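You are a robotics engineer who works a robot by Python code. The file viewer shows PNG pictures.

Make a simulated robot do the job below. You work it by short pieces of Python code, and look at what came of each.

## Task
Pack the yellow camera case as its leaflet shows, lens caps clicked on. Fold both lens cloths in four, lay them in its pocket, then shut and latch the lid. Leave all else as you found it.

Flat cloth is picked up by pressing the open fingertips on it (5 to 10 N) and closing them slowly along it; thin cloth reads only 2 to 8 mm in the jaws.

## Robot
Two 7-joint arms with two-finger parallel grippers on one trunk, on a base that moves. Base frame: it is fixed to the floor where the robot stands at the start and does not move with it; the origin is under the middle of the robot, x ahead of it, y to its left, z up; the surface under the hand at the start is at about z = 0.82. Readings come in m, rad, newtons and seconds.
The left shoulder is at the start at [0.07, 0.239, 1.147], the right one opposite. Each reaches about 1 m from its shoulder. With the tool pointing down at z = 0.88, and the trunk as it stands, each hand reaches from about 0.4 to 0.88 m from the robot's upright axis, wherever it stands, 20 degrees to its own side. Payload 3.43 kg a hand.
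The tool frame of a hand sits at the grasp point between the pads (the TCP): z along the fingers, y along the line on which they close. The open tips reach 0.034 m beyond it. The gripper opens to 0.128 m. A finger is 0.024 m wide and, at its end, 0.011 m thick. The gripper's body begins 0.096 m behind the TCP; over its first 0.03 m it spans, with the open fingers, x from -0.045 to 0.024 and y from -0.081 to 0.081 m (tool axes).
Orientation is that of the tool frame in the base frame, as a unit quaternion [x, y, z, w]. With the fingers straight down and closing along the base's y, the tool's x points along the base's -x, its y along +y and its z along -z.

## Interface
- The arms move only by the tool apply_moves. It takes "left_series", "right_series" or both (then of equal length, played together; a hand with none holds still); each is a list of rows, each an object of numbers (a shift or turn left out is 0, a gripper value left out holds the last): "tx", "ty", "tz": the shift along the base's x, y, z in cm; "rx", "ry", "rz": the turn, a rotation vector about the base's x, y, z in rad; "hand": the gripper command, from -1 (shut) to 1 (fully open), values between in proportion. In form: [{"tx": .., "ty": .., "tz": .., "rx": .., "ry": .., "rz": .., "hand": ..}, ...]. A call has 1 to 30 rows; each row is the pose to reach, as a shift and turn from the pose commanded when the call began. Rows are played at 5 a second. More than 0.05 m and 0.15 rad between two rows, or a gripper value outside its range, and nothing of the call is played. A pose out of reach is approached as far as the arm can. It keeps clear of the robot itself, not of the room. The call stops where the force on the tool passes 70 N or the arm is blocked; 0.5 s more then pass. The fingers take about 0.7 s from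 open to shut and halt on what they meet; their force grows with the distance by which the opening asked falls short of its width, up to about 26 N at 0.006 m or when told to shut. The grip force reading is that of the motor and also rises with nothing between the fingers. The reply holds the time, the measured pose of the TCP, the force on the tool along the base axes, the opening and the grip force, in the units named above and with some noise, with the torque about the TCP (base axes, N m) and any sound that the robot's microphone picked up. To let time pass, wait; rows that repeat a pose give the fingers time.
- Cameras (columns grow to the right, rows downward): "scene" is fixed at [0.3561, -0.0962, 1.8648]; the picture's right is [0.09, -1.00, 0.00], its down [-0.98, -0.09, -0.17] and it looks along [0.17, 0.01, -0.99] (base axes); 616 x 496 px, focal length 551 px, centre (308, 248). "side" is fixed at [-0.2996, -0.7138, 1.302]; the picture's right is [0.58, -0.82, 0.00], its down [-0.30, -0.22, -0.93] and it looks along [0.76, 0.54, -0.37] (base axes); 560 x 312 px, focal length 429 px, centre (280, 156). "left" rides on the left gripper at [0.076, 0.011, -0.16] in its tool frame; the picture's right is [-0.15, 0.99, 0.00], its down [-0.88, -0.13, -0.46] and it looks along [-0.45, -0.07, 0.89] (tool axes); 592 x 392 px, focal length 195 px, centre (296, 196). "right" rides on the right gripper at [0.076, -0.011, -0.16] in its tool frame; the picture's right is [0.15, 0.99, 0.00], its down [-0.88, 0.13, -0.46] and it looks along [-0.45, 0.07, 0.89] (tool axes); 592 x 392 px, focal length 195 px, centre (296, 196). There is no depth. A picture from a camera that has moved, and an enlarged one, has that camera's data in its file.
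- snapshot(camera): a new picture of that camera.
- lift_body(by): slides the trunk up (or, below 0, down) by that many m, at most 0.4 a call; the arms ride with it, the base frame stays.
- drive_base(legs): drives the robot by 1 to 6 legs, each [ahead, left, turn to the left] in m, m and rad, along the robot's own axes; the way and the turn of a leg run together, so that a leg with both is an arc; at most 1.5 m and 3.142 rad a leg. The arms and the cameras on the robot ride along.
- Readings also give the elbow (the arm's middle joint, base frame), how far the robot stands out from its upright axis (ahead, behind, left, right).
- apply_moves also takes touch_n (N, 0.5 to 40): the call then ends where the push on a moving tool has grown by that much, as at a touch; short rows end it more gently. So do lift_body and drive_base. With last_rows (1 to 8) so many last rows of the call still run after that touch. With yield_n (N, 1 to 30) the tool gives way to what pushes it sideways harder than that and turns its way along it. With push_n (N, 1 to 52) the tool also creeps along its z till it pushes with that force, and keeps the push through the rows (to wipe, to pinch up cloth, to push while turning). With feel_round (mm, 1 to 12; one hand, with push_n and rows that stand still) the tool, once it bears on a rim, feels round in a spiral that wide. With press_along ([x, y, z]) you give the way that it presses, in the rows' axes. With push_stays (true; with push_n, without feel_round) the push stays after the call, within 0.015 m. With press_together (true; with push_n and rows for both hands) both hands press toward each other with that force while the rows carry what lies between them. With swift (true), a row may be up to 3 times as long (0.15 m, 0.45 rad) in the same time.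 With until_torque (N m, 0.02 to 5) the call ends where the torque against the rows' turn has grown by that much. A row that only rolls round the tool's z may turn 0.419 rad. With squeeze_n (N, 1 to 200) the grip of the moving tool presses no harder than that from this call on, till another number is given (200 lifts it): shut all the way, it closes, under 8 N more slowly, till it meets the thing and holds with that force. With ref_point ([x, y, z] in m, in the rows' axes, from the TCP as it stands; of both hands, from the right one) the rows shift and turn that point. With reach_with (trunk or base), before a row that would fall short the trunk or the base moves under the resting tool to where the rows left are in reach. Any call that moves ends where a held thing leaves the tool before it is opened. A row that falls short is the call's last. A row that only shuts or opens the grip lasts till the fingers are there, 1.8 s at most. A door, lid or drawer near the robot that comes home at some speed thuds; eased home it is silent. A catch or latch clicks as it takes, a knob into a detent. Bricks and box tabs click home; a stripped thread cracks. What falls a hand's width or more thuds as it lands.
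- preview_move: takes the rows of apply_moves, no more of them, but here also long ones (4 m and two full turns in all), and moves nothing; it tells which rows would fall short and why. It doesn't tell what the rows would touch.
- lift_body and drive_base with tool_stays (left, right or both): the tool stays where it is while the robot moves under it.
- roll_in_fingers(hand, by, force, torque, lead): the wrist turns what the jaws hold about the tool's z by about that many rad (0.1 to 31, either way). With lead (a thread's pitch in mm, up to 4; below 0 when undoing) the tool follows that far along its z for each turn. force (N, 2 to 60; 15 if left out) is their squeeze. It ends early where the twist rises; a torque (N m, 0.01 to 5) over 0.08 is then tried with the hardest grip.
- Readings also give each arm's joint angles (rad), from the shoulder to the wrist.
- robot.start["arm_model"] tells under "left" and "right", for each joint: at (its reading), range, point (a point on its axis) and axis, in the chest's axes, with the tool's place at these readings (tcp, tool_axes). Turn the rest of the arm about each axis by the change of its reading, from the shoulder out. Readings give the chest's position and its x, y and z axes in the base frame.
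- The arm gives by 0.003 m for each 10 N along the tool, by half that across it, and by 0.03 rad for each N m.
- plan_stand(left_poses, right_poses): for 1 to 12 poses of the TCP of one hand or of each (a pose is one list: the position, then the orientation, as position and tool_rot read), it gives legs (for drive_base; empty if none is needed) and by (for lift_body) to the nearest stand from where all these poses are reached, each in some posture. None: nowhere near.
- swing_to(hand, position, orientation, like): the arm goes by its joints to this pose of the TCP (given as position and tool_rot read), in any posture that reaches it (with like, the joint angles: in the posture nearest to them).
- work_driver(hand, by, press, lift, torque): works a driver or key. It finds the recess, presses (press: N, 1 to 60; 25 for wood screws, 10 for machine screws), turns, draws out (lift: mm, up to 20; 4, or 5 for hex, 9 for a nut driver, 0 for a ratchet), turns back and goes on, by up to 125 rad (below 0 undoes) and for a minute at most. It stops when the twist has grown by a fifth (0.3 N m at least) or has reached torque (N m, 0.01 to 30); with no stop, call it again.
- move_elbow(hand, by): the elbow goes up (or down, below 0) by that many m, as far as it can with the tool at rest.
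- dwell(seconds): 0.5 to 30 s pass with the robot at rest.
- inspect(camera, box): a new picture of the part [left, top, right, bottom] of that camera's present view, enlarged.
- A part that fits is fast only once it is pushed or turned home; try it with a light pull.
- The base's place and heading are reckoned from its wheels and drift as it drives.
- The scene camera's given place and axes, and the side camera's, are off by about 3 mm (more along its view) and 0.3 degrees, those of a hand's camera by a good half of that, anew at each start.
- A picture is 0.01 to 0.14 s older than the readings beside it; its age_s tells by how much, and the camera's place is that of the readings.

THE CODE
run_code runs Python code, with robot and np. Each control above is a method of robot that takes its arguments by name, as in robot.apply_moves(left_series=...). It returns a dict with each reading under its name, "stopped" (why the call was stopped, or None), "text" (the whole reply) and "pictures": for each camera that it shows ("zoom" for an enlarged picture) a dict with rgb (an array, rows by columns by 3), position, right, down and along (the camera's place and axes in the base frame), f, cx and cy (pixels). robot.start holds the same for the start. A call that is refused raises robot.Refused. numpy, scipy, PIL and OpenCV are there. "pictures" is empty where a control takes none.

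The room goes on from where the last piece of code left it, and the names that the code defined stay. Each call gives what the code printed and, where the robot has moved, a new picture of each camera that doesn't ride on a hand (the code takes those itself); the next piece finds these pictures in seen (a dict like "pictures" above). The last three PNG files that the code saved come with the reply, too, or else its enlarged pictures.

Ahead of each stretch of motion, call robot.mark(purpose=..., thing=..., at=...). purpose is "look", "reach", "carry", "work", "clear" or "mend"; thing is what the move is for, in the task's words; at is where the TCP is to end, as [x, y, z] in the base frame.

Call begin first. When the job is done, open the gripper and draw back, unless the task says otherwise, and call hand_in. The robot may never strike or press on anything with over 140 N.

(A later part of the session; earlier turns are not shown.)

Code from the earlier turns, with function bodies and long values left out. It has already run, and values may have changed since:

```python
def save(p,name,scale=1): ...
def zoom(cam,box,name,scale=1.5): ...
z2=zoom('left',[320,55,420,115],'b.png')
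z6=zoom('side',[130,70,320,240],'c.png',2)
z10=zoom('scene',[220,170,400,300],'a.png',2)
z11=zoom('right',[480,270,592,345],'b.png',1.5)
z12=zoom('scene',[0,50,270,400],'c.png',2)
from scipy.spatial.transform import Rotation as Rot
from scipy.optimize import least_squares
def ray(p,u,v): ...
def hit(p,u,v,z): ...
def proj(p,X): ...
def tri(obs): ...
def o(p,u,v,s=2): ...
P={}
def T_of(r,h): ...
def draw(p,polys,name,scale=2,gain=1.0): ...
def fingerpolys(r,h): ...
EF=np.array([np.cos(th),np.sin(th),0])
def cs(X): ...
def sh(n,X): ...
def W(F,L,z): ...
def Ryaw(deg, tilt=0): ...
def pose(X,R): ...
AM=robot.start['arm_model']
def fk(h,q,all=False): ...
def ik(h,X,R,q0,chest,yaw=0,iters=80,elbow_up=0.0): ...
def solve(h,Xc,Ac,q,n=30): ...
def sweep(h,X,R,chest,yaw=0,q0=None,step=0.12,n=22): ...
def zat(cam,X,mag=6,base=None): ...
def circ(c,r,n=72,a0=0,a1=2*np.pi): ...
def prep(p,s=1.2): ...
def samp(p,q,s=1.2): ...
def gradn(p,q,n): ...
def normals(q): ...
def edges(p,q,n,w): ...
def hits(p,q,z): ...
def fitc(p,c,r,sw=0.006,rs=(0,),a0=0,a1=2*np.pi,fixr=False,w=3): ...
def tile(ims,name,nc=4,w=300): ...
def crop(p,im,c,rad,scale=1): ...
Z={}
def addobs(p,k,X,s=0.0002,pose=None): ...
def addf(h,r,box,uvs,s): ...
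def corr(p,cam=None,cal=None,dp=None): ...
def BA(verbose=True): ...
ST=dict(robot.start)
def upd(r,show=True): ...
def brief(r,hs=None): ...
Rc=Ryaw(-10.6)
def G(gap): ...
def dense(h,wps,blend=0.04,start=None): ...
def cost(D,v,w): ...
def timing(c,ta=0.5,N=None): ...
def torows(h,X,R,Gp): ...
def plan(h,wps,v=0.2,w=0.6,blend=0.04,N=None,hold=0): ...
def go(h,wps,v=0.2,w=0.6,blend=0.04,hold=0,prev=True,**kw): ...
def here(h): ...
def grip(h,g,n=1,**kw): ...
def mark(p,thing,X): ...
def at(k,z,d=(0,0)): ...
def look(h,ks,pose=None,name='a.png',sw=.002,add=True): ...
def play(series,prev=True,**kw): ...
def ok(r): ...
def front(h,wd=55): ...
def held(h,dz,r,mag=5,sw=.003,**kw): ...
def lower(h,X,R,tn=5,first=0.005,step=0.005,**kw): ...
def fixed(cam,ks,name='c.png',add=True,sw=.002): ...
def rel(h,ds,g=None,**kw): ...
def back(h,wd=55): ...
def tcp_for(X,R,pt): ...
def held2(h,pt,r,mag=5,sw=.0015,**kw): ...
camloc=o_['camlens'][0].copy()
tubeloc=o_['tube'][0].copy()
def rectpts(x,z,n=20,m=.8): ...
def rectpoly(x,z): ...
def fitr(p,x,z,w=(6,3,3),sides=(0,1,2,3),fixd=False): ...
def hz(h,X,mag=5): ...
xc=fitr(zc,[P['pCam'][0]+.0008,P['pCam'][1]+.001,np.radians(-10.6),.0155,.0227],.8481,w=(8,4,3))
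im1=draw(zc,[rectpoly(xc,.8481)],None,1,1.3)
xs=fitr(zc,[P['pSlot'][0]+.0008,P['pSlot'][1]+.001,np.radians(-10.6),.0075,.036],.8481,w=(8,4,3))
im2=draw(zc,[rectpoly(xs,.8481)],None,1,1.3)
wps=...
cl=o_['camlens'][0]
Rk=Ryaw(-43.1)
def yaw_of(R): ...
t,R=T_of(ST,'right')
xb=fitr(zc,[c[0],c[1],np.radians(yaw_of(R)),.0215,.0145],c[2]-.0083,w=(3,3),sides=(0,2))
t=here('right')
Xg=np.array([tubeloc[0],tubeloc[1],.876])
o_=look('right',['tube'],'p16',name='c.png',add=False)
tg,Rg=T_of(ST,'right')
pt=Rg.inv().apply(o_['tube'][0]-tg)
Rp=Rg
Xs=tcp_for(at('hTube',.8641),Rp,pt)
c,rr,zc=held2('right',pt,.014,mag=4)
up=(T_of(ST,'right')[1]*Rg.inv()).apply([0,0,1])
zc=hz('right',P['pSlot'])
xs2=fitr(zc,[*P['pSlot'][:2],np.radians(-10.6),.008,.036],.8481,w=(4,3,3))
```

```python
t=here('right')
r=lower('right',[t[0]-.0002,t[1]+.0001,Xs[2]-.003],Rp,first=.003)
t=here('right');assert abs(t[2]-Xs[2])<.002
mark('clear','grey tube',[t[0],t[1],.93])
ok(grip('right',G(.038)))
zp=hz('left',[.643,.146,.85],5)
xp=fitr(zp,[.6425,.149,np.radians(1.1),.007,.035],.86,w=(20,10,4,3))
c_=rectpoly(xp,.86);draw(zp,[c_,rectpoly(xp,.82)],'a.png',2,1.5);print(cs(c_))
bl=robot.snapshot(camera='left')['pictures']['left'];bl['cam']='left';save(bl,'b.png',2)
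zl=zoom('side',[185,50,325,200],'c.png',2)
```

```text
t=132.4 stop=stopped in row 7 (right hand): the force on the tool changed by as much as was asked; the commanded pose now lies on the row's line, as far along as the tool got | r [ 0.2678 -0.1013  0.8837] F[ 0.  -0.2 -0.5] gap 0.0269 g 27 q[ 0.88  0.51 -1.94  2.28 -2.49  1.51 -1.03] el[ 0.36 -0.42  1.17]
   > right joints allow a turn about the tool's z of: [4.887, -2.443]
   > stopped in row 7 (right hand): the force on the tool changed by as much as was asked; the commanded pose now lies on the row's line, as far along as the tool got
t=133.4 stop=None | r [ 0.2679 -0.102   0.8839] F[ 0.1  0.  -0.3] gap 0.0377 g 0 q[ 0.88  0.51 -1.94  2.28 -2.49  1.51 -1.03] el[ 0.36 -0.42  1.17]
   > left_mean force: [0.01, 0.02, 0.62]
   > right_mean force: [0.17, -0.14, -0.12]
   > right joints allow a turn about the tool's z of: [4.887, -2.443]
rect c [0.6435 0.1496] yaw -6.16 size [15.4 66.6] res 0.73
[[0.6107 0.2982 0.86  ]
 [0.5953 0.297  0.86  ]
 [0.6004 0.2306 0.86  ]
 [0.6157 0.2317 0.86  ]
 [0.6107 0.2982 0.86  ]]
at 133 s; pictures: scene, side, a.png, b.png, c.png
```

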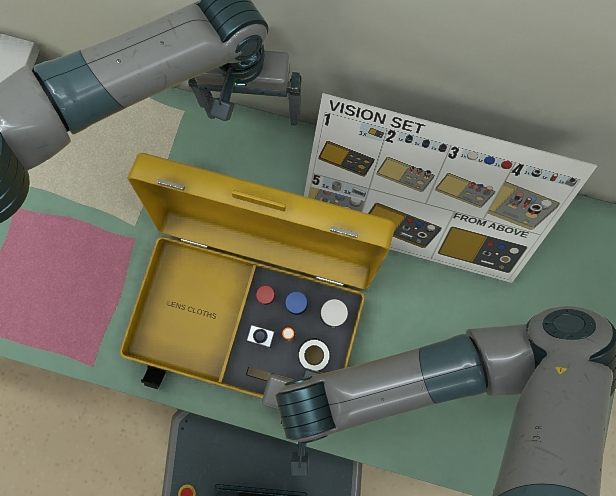

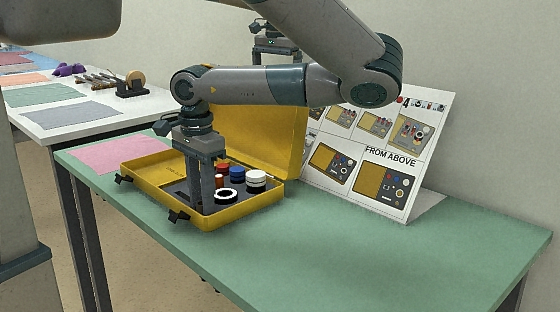

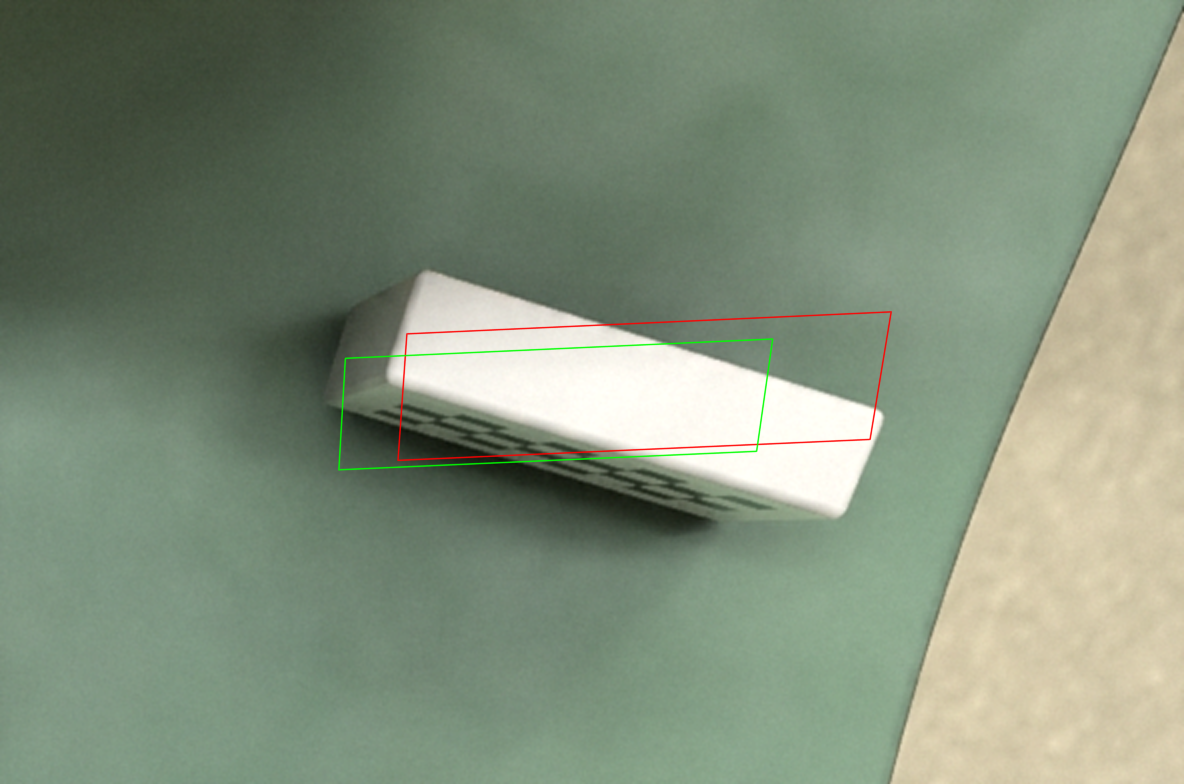

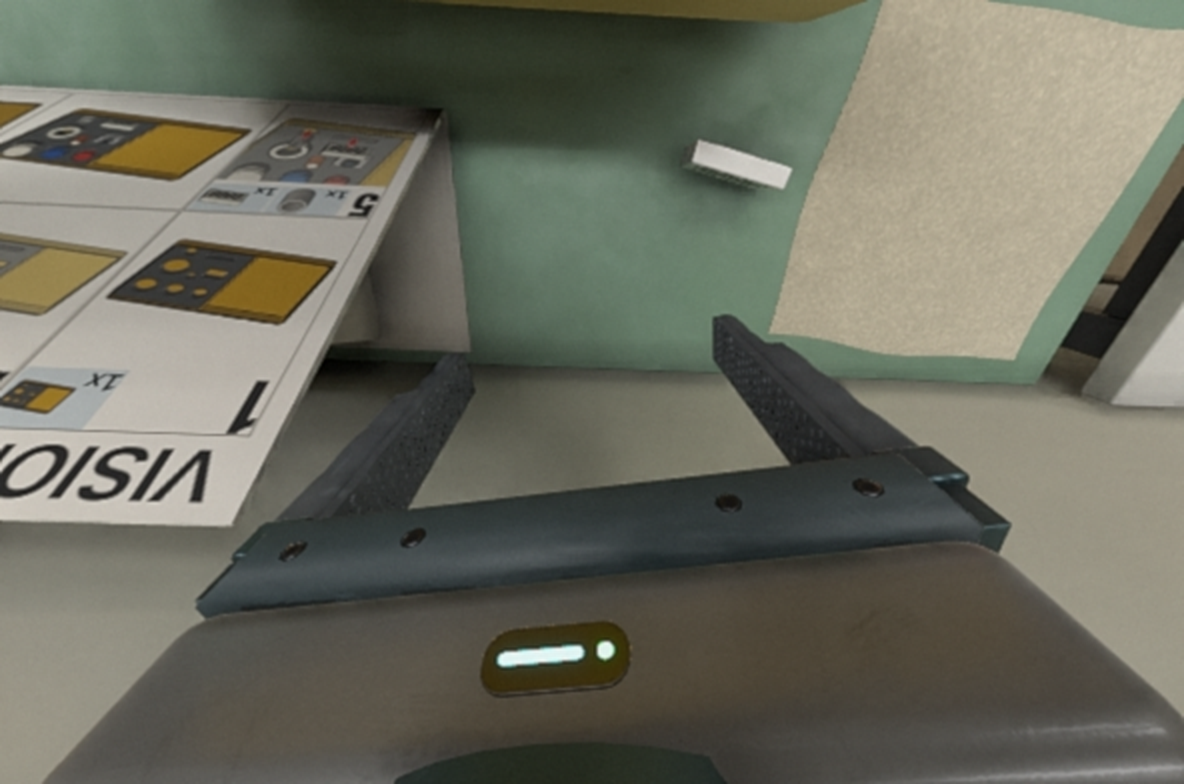

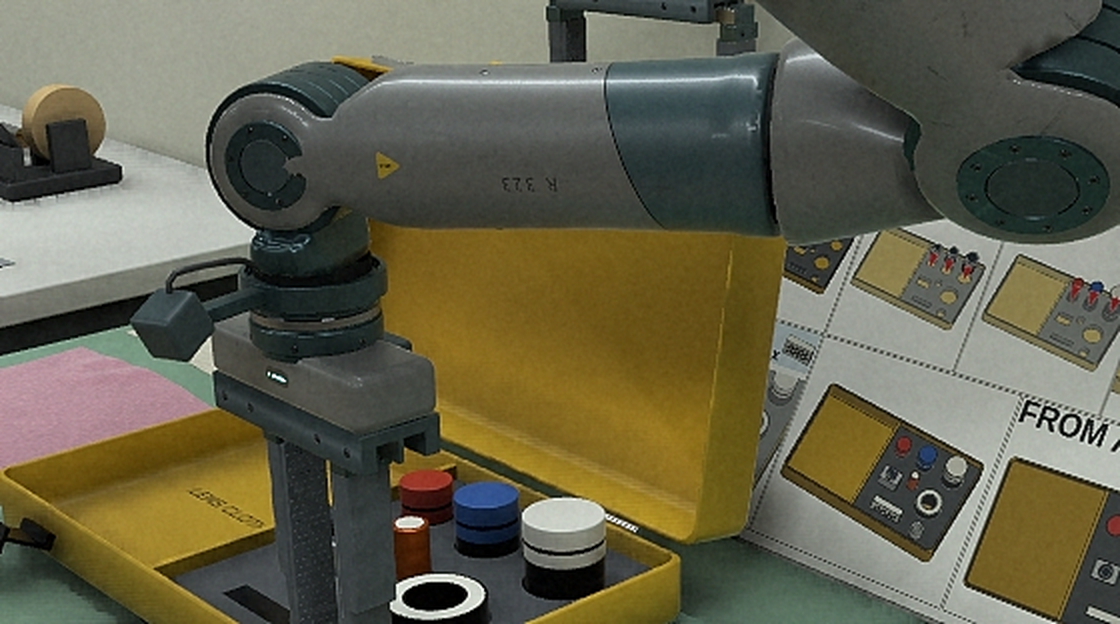

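```python
xp=fitr(zp,[.6432,.1485,np.radians(-22.2),.007,.035],.86,w=(12,6,3,3))
c_=rectpoly(xp,.86);draw(zp,[c_,rectpoly(xp,.82)],'a.png',1.5,1.5);print(cs(c_))
# lid from the calibrated pictures
z10c=corr(z10,'scene');z6c=corr(z6,'side');z11c=corr(z11,'right');z12c=corr(z12,'scene')
X,e=tri([o(z10c,1140,598),o(z6c,832,62),o(z11c,195,165,1.5)]);sh('lid rim corner',X);print(e)
X,e=tri([o(z10c,1190,415),o(z6c,875,62)]);sh('lid top corner',X);print(e)
blc=corr(bl)
for u,v in((520,8),(800,21)): sh('lid back edge',hit(blc,u/2,v/2,1.08))
def boxpts(lo,hi,n=4):
    g=np.stack(np.meshgrid(*[np.linspace(a,b,n) for a,b in zip(lo,hi)]),-1).reshape(-1,3);return g
def gripper_pts(h,gap):
    s=1 if h=='left' else -1;g=gap/2
    L=[boxpts((-.012,g,0.01),(.012,g+.011,.034),2),boxpts((-.012,-g-.011,0.01),(.012,-g,.034),2),boxpts((-.014,g,-.096),(.014,g+.018,.01),4),boxpts((-.014,-g-.018,-.096),(.014,-g,.01),4),
       boxpts((-.025,-.067,-.14),(.025,.067,-.096),6),boxpts((-.047,-.026,-.14),(-.024,.026,-.10),3),boxpts((.062,s*.012-.018,-.19),(.102,s*.012+.018,-.15),3)]
    Q=np.vstack(L);r=np.zeros(len(Q))
    Q=np.vstack([Q,[[0,0,-.16],[0,0,-.19],[0,0,-.236]]]);r=np.r_[r,.038,.038,.054];return Q,r
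LIDA=np.radians(100)
def sdbox(Q,lo,hi):
    d=np.maximum(np.array(lo)-Q,Q-np.array(hi));return np.linalg.norm(np.maximum(d,0),axis=-1)+np.minimum(d.max(-1),0)
def clear(X,r=0,lid=None):
    C=cs(X);a=LIDA if lid is None else lid
    u=np.array([-np.cos(a),0,np.sin(a)]);n=np.array([np.sin(a),0,np.cos(a)]);D=C-[.483,0,.862]
    Lq=np.stack([D@u,C[...,1],D@n],-1)
    u2=np.array([.149,0,.261]);u2=u2/np.linalg.norm(u2);n2=np.array([u2[2],0,-u2[0]]);D2=C-[.575,0,.822]
    return dict(lid=sdbox(Lq,(0,-.106,0),(.238,.291,.05))-r,leaf=sdbox(np.stack([D2@u2,C[...,1],D2@n2],-1),(0,-.372,0),(.303,.047,.01))-r,wall=.805-C[...,0]-r,case=sdbox(C,(.253,-.106,.8),(.483,.291,.861))-r)
def check(h,D,q0=None,chest=None,yaw=0,step=40,verbose=True):
    X,R,Gp=D;worst={};q=np.array(ST[h+'_joint angles'] if q0 is None else q0);chest=np.array(ST['chest position']) if chest is None else chest
    Rz=Rot.from_euler('z',yaw).as_matrix();qs=[]
    for i in list(range(0,len(X),step))+[len(X)-1]:
        Q,r=gripper_pts(h,(Gp[i]+1)*.064);Y=X[i]+R[i].apply(Q)
        q,okk,J,pp=solve(h,Rz.T@(X[i]-chest),Rz.T@R[i].as_matrix(),q);pp=pp@Rz.T+chest;qs.append(q)
        s=np.linspace(0,1,10)[:,None];Fa=pp[3]*(1-s)+pp[5]*s
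        for nm,(YY,rr) in dict(hand=(Y,r),arm=(Fa,np.linspace(.07,.045,10))).items():
            for k,d in clear(YY,rr).items():
                if d.min()<worst.get((nm,k),(9,))[0]: worst[nm,k]=(round(float(d.min()),3),round(i/200,2))
    qs=np.array(qs)
    if verbose: print(h,{'%s-%s'%k:v for k,v in worst.items() if v[0]<.06},'q end',np.round(q,2),'elbow',np.round(pp[3],2),'margin',np.round(np.minimum(qs-np.array(AM[h]['range'])[:,0],np.array(AM[h]['range'])[:,1]-qs).min(0),2))
    return q
py=np.degrees(xp[2])
Rg_=Ryaw(py,-25);ax=Rg_.apply([0,0,1]);print(ax)
tipz=.8475
Xg=np.array([xp[0],xp[1],.854])+ax*((tipz-.854)/ax[2])-ax*.034;print(Xg,cs(Xg))
wl=[(Xg-ax*.075+[0,0,.015],Ryaw(py,-22),G(.095),.03),(Xg-ax*.035,Rg_,G(.088))]
check('left',dense('left',wl+[(Xg,Rg_)]));go('left',wl+[(Xg,Rg_)],prev='only')
for yw in(-10.7,-190.7):
    Rp=Ryaw(yw,-25);Xs=Xg+[0,0,.008];Xs=at('pSlot',Xs[2])+Rot.from_euler('z',yw-py,degrees=True).apply((Xg-[xp[0],xp[1],0])*[1,1,0])
    w2=[(Xg+W(.015,0,.05),Rg_,G(.07),.03),(W(.62,.40,.95),Rg_,None,.06),(W(.36,.41,.96),Ryaw((yw+py)/2,-25),None,.1),(Xs+[0,0,.06],Rp,None,.02),(Xs,Rp)]
    check('left',dense('left',wl+[(Xg,Rg_)]+w2))
```

```text
rect c [0.6452 0.1488] yaw -22.59 size [14.9 70. ] res 0.14
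[[0.6218 0.2965 0.86  ]
 [0.6073 0.2996 0.86  ]
 [0.5926 0.2312 0.86  ]
 [0.6072 0.2281 0.86  ]
 [0.6218 0.2965 0.86  ]]
lid rim corner [ 0.4947 -0.1963  1.0892] case axes [ 0.5222 -0.1029  1.0892]
[0.7, 2.8, 2.6]
lid top corner [ 0.5359 -0.2046  1.0805] case axes [ 0.5642 -0.1035  1.0805]
[0.4, 0.4]
lid back edge [0.6153 0.033  1.08  ] case axes [0.599  0.1445 1.08  ]
lid back edge [0.6246 0.0839 1.08  ] case axes [0.5988 0.1963 1.08  ]
[-0.3902  0.1624 -0.9063]
[0.6556 0.1444 0.8783] [0.6183 0.2615 0.8783]
left {'hand-lid': (0.02, 3.0), 'hand-leaf': (0.03, 0.0), 'hand-wall': (0.014, 1.0), 'arm-lid': (0.015, 3.0), 'arm-wall': (0.023, 1.0)} q end [ 1.13 -0.04 -1.74  0.31  1.57 -1.55 -0.  ] elbow [0.46 0.19 1.24] margin [1.62 0.36 0.83 0.28 1.28 0.4  2.12]
10 rows: every row is in reach
left {'hand-lid': (0.022, 3.0), 'hand-leaf': (0.03, 0.0), 'hand-wall': (0.014, 1.0), 'hand-case': (-0.011, 8.0), 'arm-lid': (0.024, 3.0), 'arm-wall': (0.023, 1.0)} q end [ 0.97  0.17 -1.81  1.76  1.36 -1.42  1.46] elbow [0.42 0.28 1.18] margin [1.62 0.36 0.75 0.28 1.28 0.39 1.46]
left {'hand-lid': (0.008, 5.4), 'hand-leaf': (0.03, 0.0), 'hand-wall': (0.014, 1.0), 'hand-case': (-0.011, 8.0), 'arm-lid': (0.024, 3.0), 'arm-wall': (0.023, 1.0)} q end [ 1.12 -0.12 -2.43  2.17  0.44 -1.62 -0.67] elbow [0.44 0.17 1.22] margin [1.62 0.28 0.14 0.12 1.28 0.25 2.12]
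at 133 s; pictures: scene, side, a.png
```

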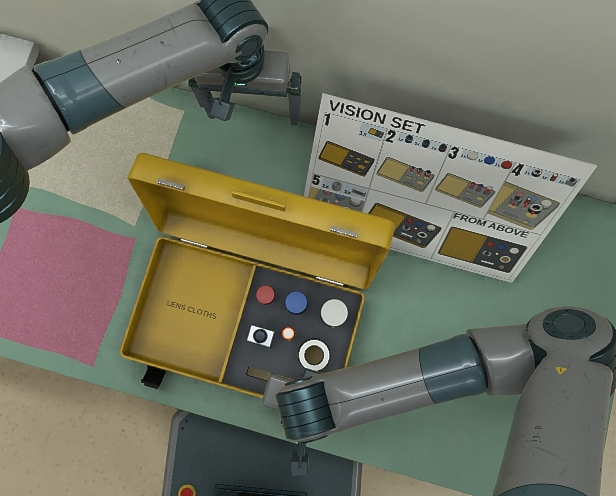

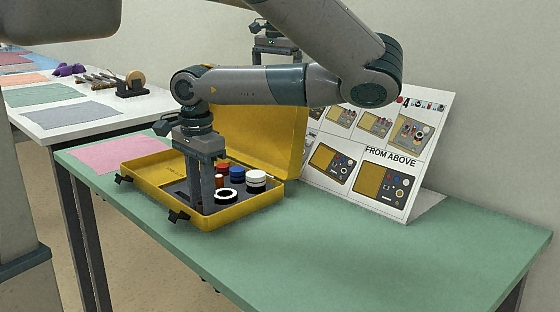

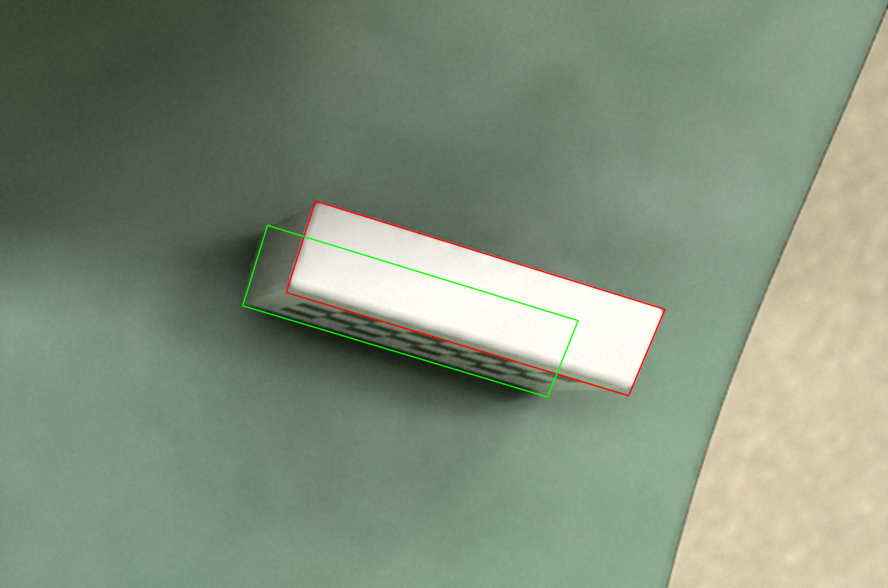

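```python
PL=np.array([xp[0],xp[1],.86])-.0004*np.array([np.cos(xp[2]),np.sin(xp[2]),0])
for psi,tl in((py-90,38),(py+90,-38)):
    Rg_=Ryaw(psi,tl);ax=Rg_.apply([0,0,1]);tipz=.842+.012*np.sin(np.radians(38))
    tip=np.array([PL[0],PL[1],.853])+ax*((tipz-.853)/ax[2]);Xg=tip-ax*.034
    wl=[(W(.69,.33,.99),Ryaw(psi*.6,tl*.5),G(.06),.06),(Xg-ax*.055,Rg_,G(.04),.02),(Xg,Rg_)]
    print('---',psi,tl,cs(Xg));check('left',dense('left',wl));go('left',wl,prev='only')
    for turn in(0,-180,180):
        yw=psi+11.9+turn;Rp=Ryaw(yw,tl);Xs=at('pSlot',Xg[2]+.008)+Rot.from_euler('z',yw-psi,degrees=True).apply((Xg-PL)*[1,1,0])
        w2=[(Xg+W(.005,.02,.04),Rg_,G(.014),.03),(W(.61,.40,.95),Rg_,None,.06),(W(.38,.40,.96),Ryaw((yw+2*psi)/3,tl),None,.1),(W(.30,.2,.96),Ryaw((2*yw+psi)/3,tl),None,.1),(Xs+[0,0,.07],Rp,None,.02),(Xs,Rp)]
        print(turn,end=' ');check('left',dense('left',wl+w2))
```

```text
--- -112.59263636144865 38 [0.6106 0.2817 0.8762]
left {'hand-lid': (0.033, 3.0), 'hand-leaf': (0.03, 0.0), 'hand-wall': (0.045, 0.0), 'arm-wall': (0.054, 0.0)} q end [ 1.    0.41 -1.42  0.76  1.96 -1.25 -1.86] elbow [0.42 0.38 1.21] margin [1.62 0.53 0.9  0.73 0.89 0.65 1.15]
22 rows: every row is in reach
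0 left {'hand-lid': (0.033, 3.0), 'hand-leaf': (0.03, 0.0), 'hand-wall': (0.045, 0.0), 'hand-case': (-0.011, 9.0), 'arm-wall': (0.054, 0.0)} q end [ 0.61  0.63 -1.58  2.1   0.81 -0.84 -0.33] elbow [0.28 0.47 1.13] margin [1.62 0.53 0.9  0.24 0.86 0.63 1.1 ]
-180 left {'hand-lid': (-0.011, 6.6), 'hand-leaf': (0.03, 0.0), 'hand-wall': (0.045, 0.0), 'hand-case': (-0.011, 9.0), 'arm-lid': (0.019, 6.4), 'arm-wall': (0.054, 0.0)} q end [ 0.98 -0.27 -2.12  1.59  1.2  -1.89 -2.78] elbow [0.4  0.1  1.19] margin [1.62 0.13 0.44 0.63 0.86 0.02 0.23]
180 left {'hand-lid': (0.033, 3.0), 'hand-leaf': (0.03, 0.0), 'hand-wall': (0.045, 0.0), 'hand-case': (-0.011, 9.0), 'arm-wall': (0.054, 0.0)} q end [-0.07 -0.3  -0.97  1.59 -0.82 -2.2   2.06] elbow [0.06 0.09 1.02] margin [ 1.08  0.09  0.9   0.03  0.86 -0.36  0.94]
--- 67.40736363855135 -38 [0.6106 0.2817 0.8762]
left {'hand-lid': (0.018, 3.0), 'hand-leaf': (0.03, 0.0), 'hand-wall': (0.017, 0.8), 'arm-wall': (0.026, 0.8)} q end [ 0.98  0.41 -1.37  0.76  1.92 -1.26  1.29] elbow [0.41 0.38 1.21] margin [1.62 0.53 0.9  0.59 0.93 0.53 1.69]
16 rows: every row is in reach
0 left {'hand-lid': (0.021, 3.0), 'hand-leaf': (0.03, 0.0), 'hand-wall': (0.017, 0.8), 'hand-case': (-0.011, 9.0), 'arm-wall': (0.026, 0.8)} q end [ 0.57  0.63 -1.53  2.1   0.82 -0.87  2.78] elbow [0.27 0.47 1.12] margin [1.62 0.53 0.9  0.24 0.9  0.53 0.12]
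-180 left {'hand-lid': (0.01, 6.4), 'hand-leaf': (0.03, 0.0), 'hand-wall': (0.017, 0.8), 'hand-case': (-0.011, 9.0), 'arm-lid': (0.019, 6.4), 'arm-wall': (0.026, 0.8)} q end [ 0.96 -0.26 -2.11  1.59  1.18 -1.91  0.36] elbow [0.4  0.1  1.18] margin [ 1.62  0.14  0.46  0.59  0.9  -0.    1.68]
180 left {'hand-lid': (0.021, 3.0), 'hand-leaf': (0.03, 0.0), 'hand-wall': (0.017, 0.8), 'hand-case': (-0.011, 9.0), 'arm-wall': (0.026, 0.8)} q end [-0.09 -0.31 -0.95  1.59 -0.86 -2.17  5.17] elbow [0.06 0.08 1.03] margin [ 1.06  0.08  0.9   0.03  0.9  -0.33 -2.17]
at 133 s; pictures: scene, side
```

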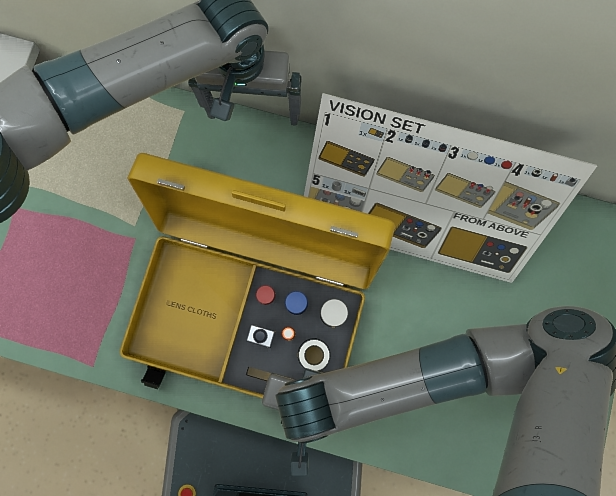

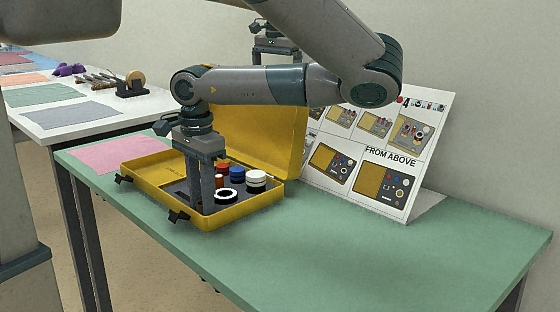

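```python
def go2(wl,wr,v=0.2,w=0.6,blend=0.04,hold=0,prev=True,sync=False,**kw):
    Dl=dense('left',wl,blend);Dr=dense('right',wr,blend);cl_,cr_=cost(Dl,v,w),cost(Dr,v,w)
    if sync:
        i=timing(np.maximum(cl_,cr_));il=ir=i
    else:
        N=max(len(timing(cl_)),len(timing(cr_)));il=timing(cl_,N=N);ir=timing(cr_,N=N)
    S={}
    for h,D,i in(('left',Dl,il),('right',Dr,ir)):
        i=i.copy();i[-1]=len(D[0])-1;i=np.r_[i,[i[-1]]*hold].astype(int);S[h]=torows(h,D[0][i],D[1][i],D[2][i])
    return play(S,prev,**kw)
ACTIVE=['left','right']
tl=35;psi=py-90
Rg_=Ryaw(psi,tl);ax=Rg_.apply([0,0,1]);tipz=.842+.012*np.sin(np.radians(tl))
tip=np.array([PL[0],PL[1],.853])+ax*((tipz-.853)/ax[2]);Xg=tip-ax*.034
wl=[(W(.685,.31,.985),Ryaw(psi*.6,tl*.5),G(.06),.06),(Xg-ax*.045,Rg_,G(.04),.02)]
check('left',dense('left',wl+[(Xg,Rg_)]))
t=here('right');wr=[([t[0],t[1],.94],None,None,.03),(W(.36,-.30,.98),Rc,G(.04))]
mark('reach','checkered plate',Xg)
ok(go2(wl,wr))
zp=hz('left',PL,4)
xp2=fitr(zp,[PL[0],PL[1],xp[2],.007,.035],.86,w=(10,5,3,3))
draw(zp,[rectpoly(xp2,.86),rectpoly(xp2,.82)],'a.png',2,1.3)
print((xp2[:2]-PL[:2])*1000)
save(robot.snapshot(camera='left')['pictures']['left'],'b.png',2)
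```

```text
left {'hand-lid': (0.023, 1.0), 'hand-leaf': (0.03, 0.0), 'hand-wall': (0.045, 0.0), 'arm-wall': (0.054, 0.0)} q end [ 1.01  0.43 -1.45  0.84  1.92 -1.2  -1.79] elbow [0.42 0.39 1.22] margin [1.62 0.53 0.9  0.8  0.93 0.65 1.21]
t=138.9 stop=None | l [0.66   0.1893 0.9143] F[1.4 0.9 0.7] gap 0.0391 g 0 q[ 1.04  0.5  -1.4   0.91  1.9  -1.27 -1.75] el[0.41 0.42 1.23] | r [ 0.2988 -0.3615  0.9795] F[-0.2  1.1 -0.2] gap 0.0407 g 0 q[ 1.15  1.32 -1.94  2.46 -2.28  1.19 -1.67] el[ 0.19 -0.65  1.36]
   > left joints allow a turn about the tool's z of: [1.222, -5.061]
   > right joints allow a turn about the tool's z of: [4.712, -1.396]
rect c [0.6452 0.1523] yaw -22.68 size [14.1 71.6] res 0.43
[0.3831 3.3342]
at 139 s; pictures: scene, side, a.png, b.png
```

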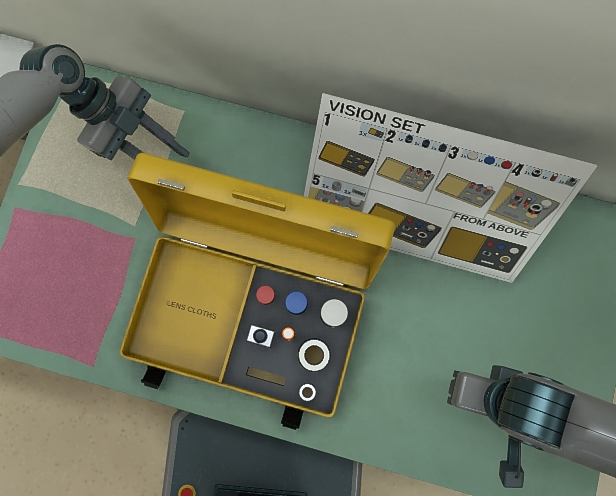

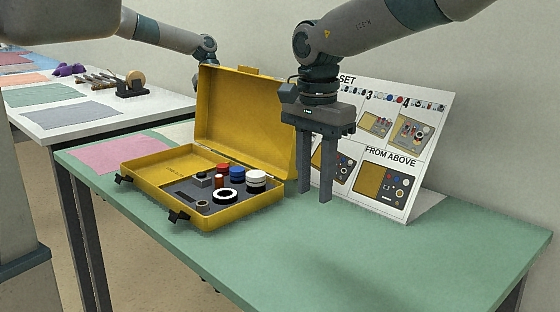

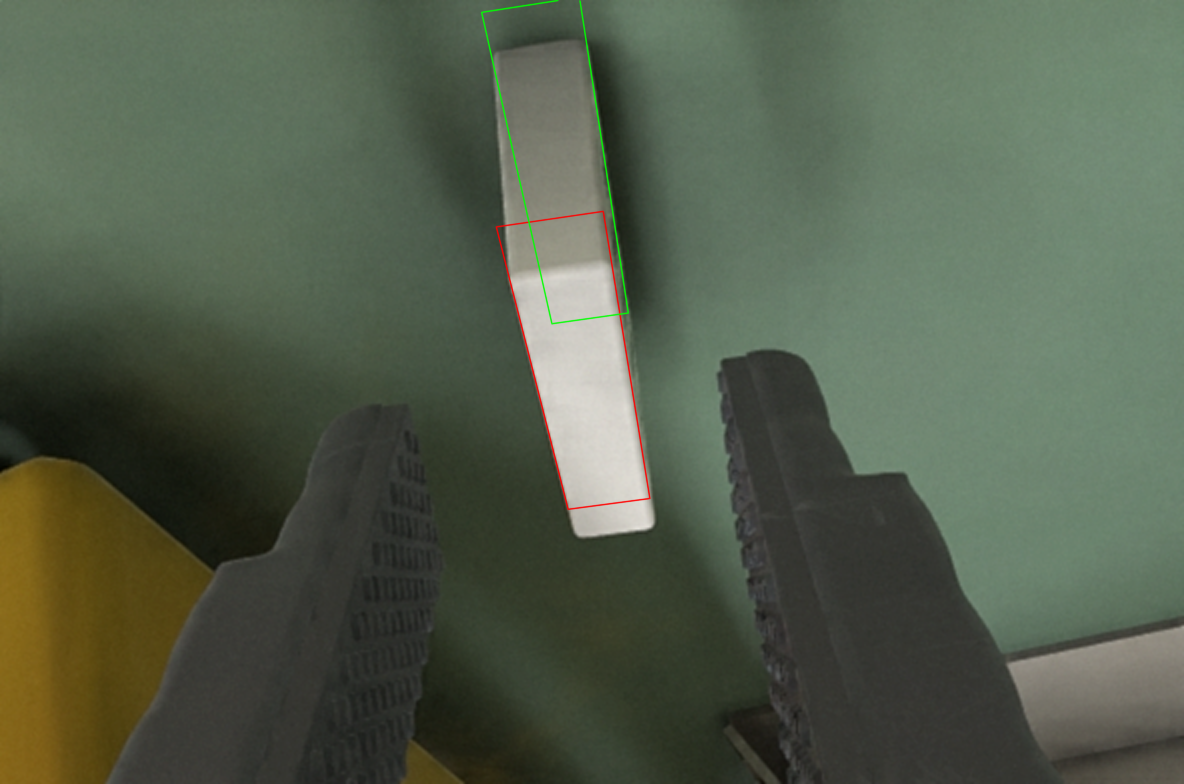

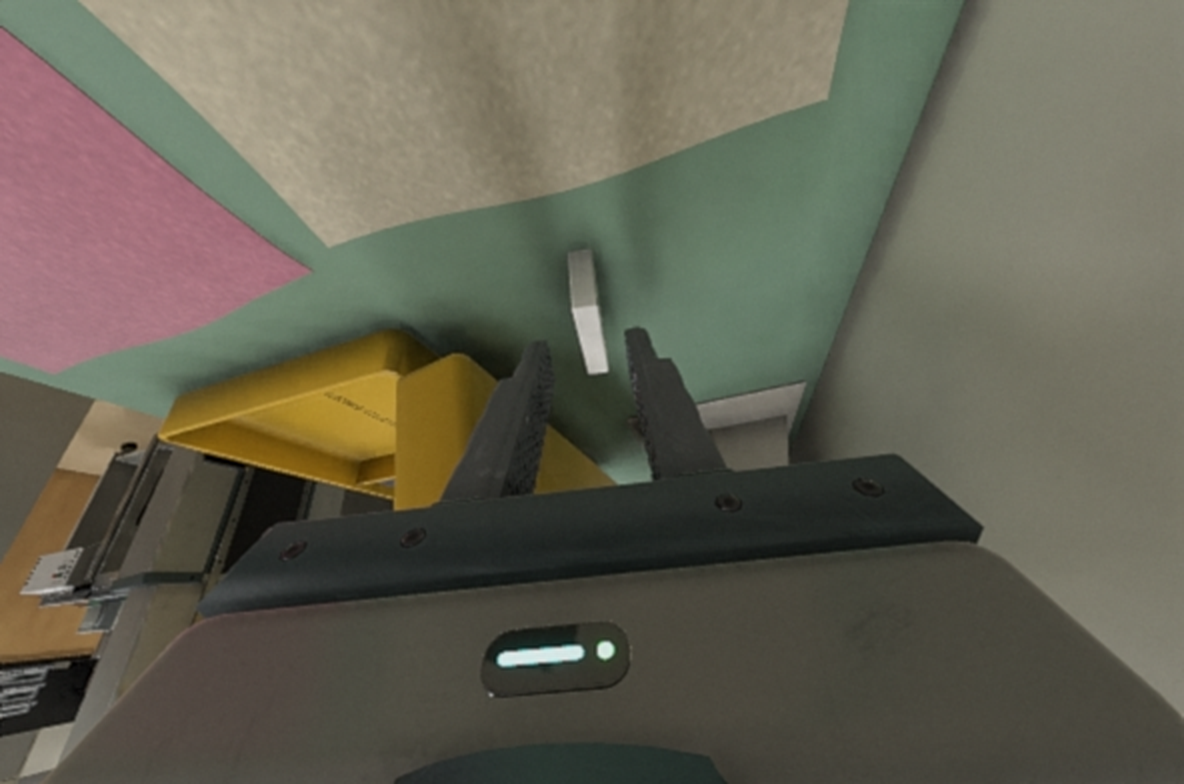

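```python
z2c=corr(z2,'left')
A,e=tri([o(z2c,659,332,1.5),o(zp,559,268)]);sh('top near',A);print(e)
B,e=tri([o(z2c,252,210,1.5),o(zp,615,532)]);sh('top far',B);print(e);print(np.linalg.norm(A-B))
sh('bottom near',hit(zp,537/2,46/2,.82))
for z in(.86,.862,.864,.866):
    a=hit(zp,559/2,268/2,z);b=hit(zp,615/2,532/2,z);print(z,a,b,np.linalg.norm(a-b))
bl=robot.snapshot(camera='left')['pictures']['left'];bl['cam']='left';blc=corr(bl);S1=corr(robot.snapshot(camera='scene')['pictures']['scene'],'scene')
for nm,X in(('beige FR',hit(z12c,382/2,499/2,.821)),('beige BR',hit(z12c,521/2,172/2,.821)),('pink BR',hit(z12c,384/2,535/2,.821))):
    z=hz('left',X,6);draw(z,[X],nm[0]+nm[-2]+'.png',1,1.2);sh(nm,X)
```

```text
top near [0.6573 0.1798 0.8634] case axes [0.6135 0.2966 0.8634]
[0.4, 0.4]
top far [0.6312 0.1163 0.864 ] case axes [0.5994 0.2294 0.864 ]
[0.6, 0.6]
0.06868435335002385
bottom near [0.6559 0.1784 0.82  ] case axes [0.6124 0.295  0.82  ]
0.86 [0.6551 0.1763 0.86  ] [0.6277 0.1104 0.86  ] 0.07143866417496642
0.862 [0.6562 0.1784 0.862 ] [0.6292 0.1134 0.862 ] 0.07041897792853923
0.864 [0.6573 0.1805 0.864 ] [0.6306 0.1165 0.864 ] 0.06939929168211208
0.866 [0.6583 0.1826 0.866 ] [0.6321 0.1195 0.866 ] 0.06837960543568491
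beige FR [0.5469 0.2591 0.821 ] case axes [0.4905 0.3544 0.821 ]
beige BR [0.7903 0.1939 0.821 ] case axes [0.7417 0.3347 0.821 ]
pink BR [0.5221 0.2543 0.821 ] case axes [0.4671 0.3452 0.821 ]
at 139 s; pictures: bF.png, bB.png, pB.png
```

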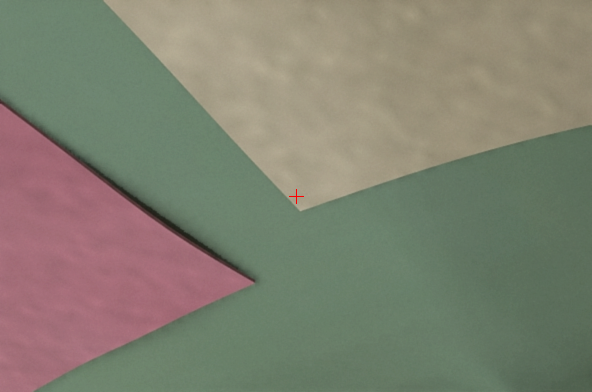

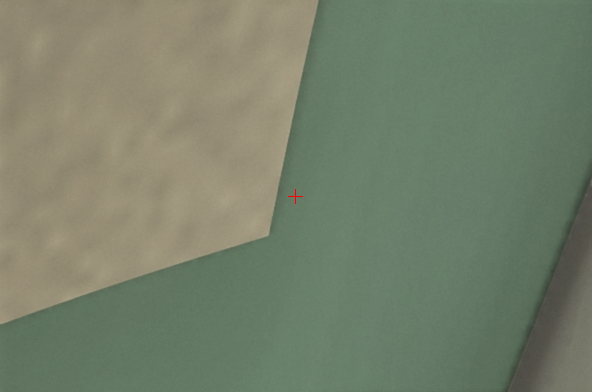

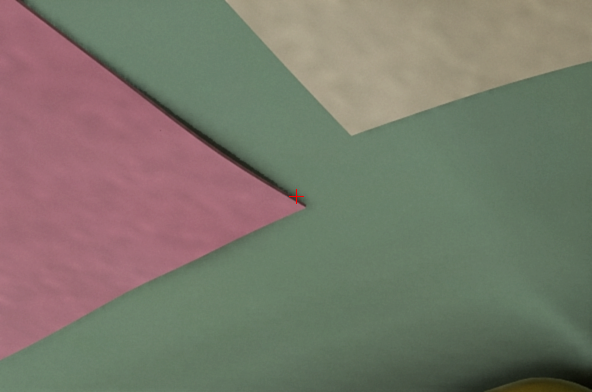

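```python
PL=np.array([.6438,.1474,.863])
tipz=.8435+.012*np.sin(np.radians(tl));tip=np.array([PL[0],PL[1],.855])+ax*((tipz-.855)/ax[2]);Xg=tip-ax*.034
ACTIVE=['left']
ok(go('left',[(Xg,Rg_)],v=.08))
ok(grip('left',-1))
assert .010<ST['left_finger_gap']<.016
tg,Rg=T_of(ST,'left');ptp=Rg.inv().apply(PL-tg);print(ptp)
w2=[(tg+W(.005,.02,.045),Rg,None,.03),(W(.60,.41,.955),Rg,None,.06),(W(.44,.41,.96),Ryaw(psi+5,tl))]
check('left',dense('left',w2))
mark('carry','checkered plate',at('pSlot',.886))
ok(go('left',w2))
t,R=T_of(ST,'left');X=t+R.apply(ptp)-[0,0,.02]
a_=corr(zat('side',X,6));draw(a_,[],'a.png',1.5,1.2)
a_=corr(zat('scene',X,6));draw(a_,[],'b.png',1.5,1.2);
```

```text
t=140.5 stop=None | l [0.6498 0.1621 0.8789] F[1.5 0.8 0.8] gap 0.0391 g 0 q[ 1.01  0.45 -1.44  0.88  1.9  -1.2  -1.76] el[0.41 0.4  1.22]
   > left joints allow a turn about the tool's z of: [1.222, -5.061]
t=141.1 stop=None | l [0.6499 0.1621 0.8786] F[1.2 1.  0.8] gap 0.0131 g 26 q[ 1.01  0.45 -1.44  0.87  1.9  -1.2  -1.76] el[0.41 0.4  1.22]
   > left_mean force: [1.41, 0.91, 0.78]
   > right_mean force: [-0.13, 0.88, -0.25]
   > left joints allow a turn about the tool's z of: [1.222, -5.061]
[-0.0041  0.      0.0219]
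left {'hand-lid': (0.033, 0.0)} q end [ 0.95  1.04 -1.42  1.58  1.91 -1.11 -1.58] elbow [0.27 0.59 1.29] margin [1.88 0.84 1.13 0.81 0.91 0.66 1.17]
t=143.8 stop=None | l [0.5069 0.323  0.9607] F[1.8 1.1 0. ] gap 0.0131 g 25 q[ 0.95  1.05 -1.42  1.59  1.91 -1.11 -1.58] el[0.27 0.6  1.29]
   > left joints allow a turn about the tool's z of: [1.396, -4.712]
at 144 s; pictures: scene, side, a.png, b.png
```

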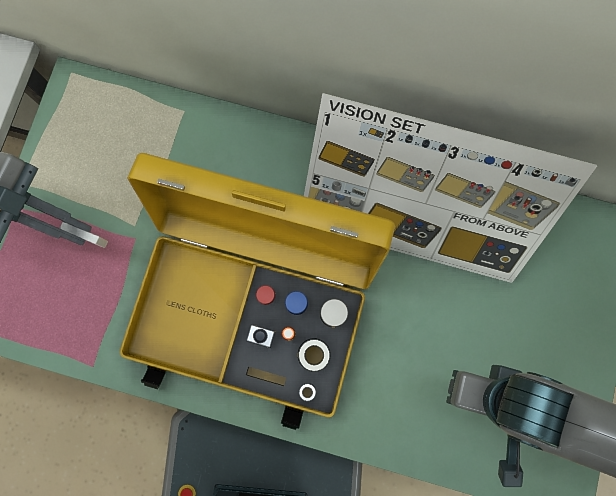

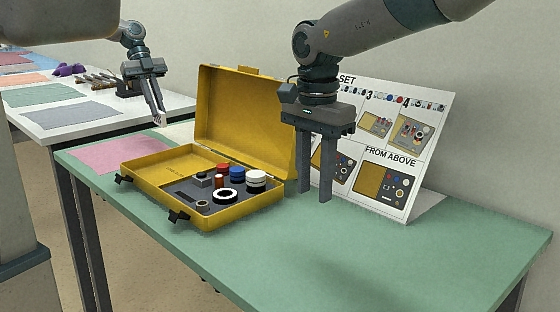

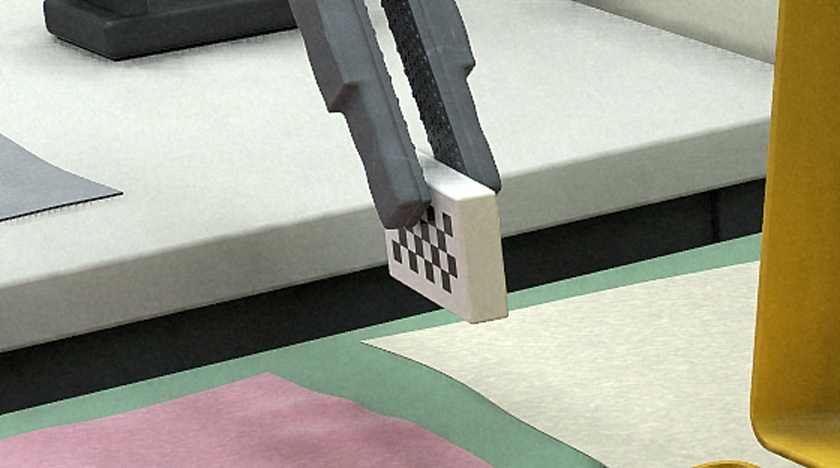

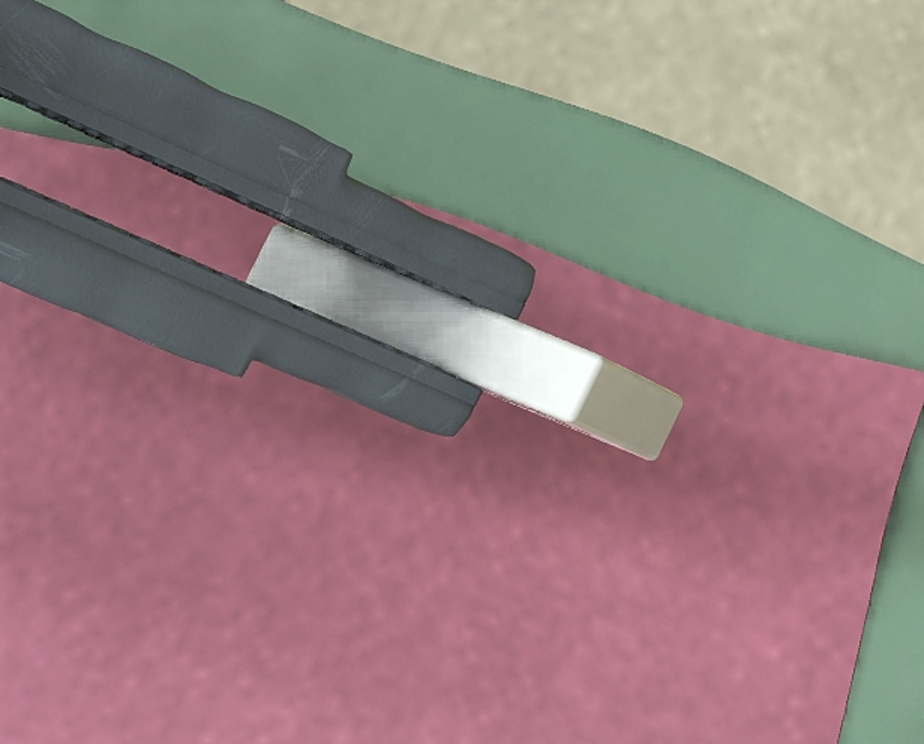

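```python
Rp=Rot.from_euler('z',-100.7-yaw_of(Rg),degrees=True)*Rg
Xs=tcp_for(at('pSlot',.871),Rp,ptp);print(Xs,cs(Xs))
w2=[(W(.30,.27,.955),Rp,None,.08),(Xs+[0,0,.055],Rp,None,.02),(Xs+[0,0,.026],Rp)]
check('left',dense('left',w2))
ok(go('left',w2))
t,R=T_of(ST,'left');X=t+R.apply(ptp);dR=R*Rg.inv();print('up',dR.apply([0,0,1]),'yaw',yaw_of(R))
def boxpolys(X,yaw,H=.043):
    x=[X[0],X[1],np.radians(yaw),.007,.035];return [rectpoly(x,X[2]),rectpoly(x,X[2]-H)]
slot=[P['pSlot'][0],P['pSlot'][1],np.radians(-10.7),.008,.036]
for cam,nm,mag in(('left','a.png',3.5),('scene','b.png',6),('right','c.png',6)):
    z=corr(zat(cam,X-[0,0,.03],mag));Z['slot',cam]=z
    draw(z,boxpolys(X,yaw_of(R)+90)+[rectpoly(slot,.8481)],nm,2,1.3)
```

```text
[ 0.2906 -0.0091  0.8866] [0.2874 0.0441 0.8866]
left {'hand-case': (0.017, 3.0)} q end [ 0.65  0.61 -1.57  2.18  0.78 -0.97 -0.23] elbow [0.3  0.46 1.13] margin [1.81 1.01 0.99 0.25 0.95 0.9  1.42]
t=147.2 stop=None | l [ 0.2902 -0.0098  0.9123] F[0.9 1.3 0.4] gap 0.0131 g 26 q[ 0.63  0.61 -1.55  2.19  0.78 -0.99 -0.24] el[0.29 0.46 1.13]
   > left joints allow a turn about the tool's z of: [4.014, -4.363]
up [-0.0025 -0.005   1.    ] yaw -100.8325706209903
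at 147 s; pictures: scene, side, a.png, b.png, c.png
```

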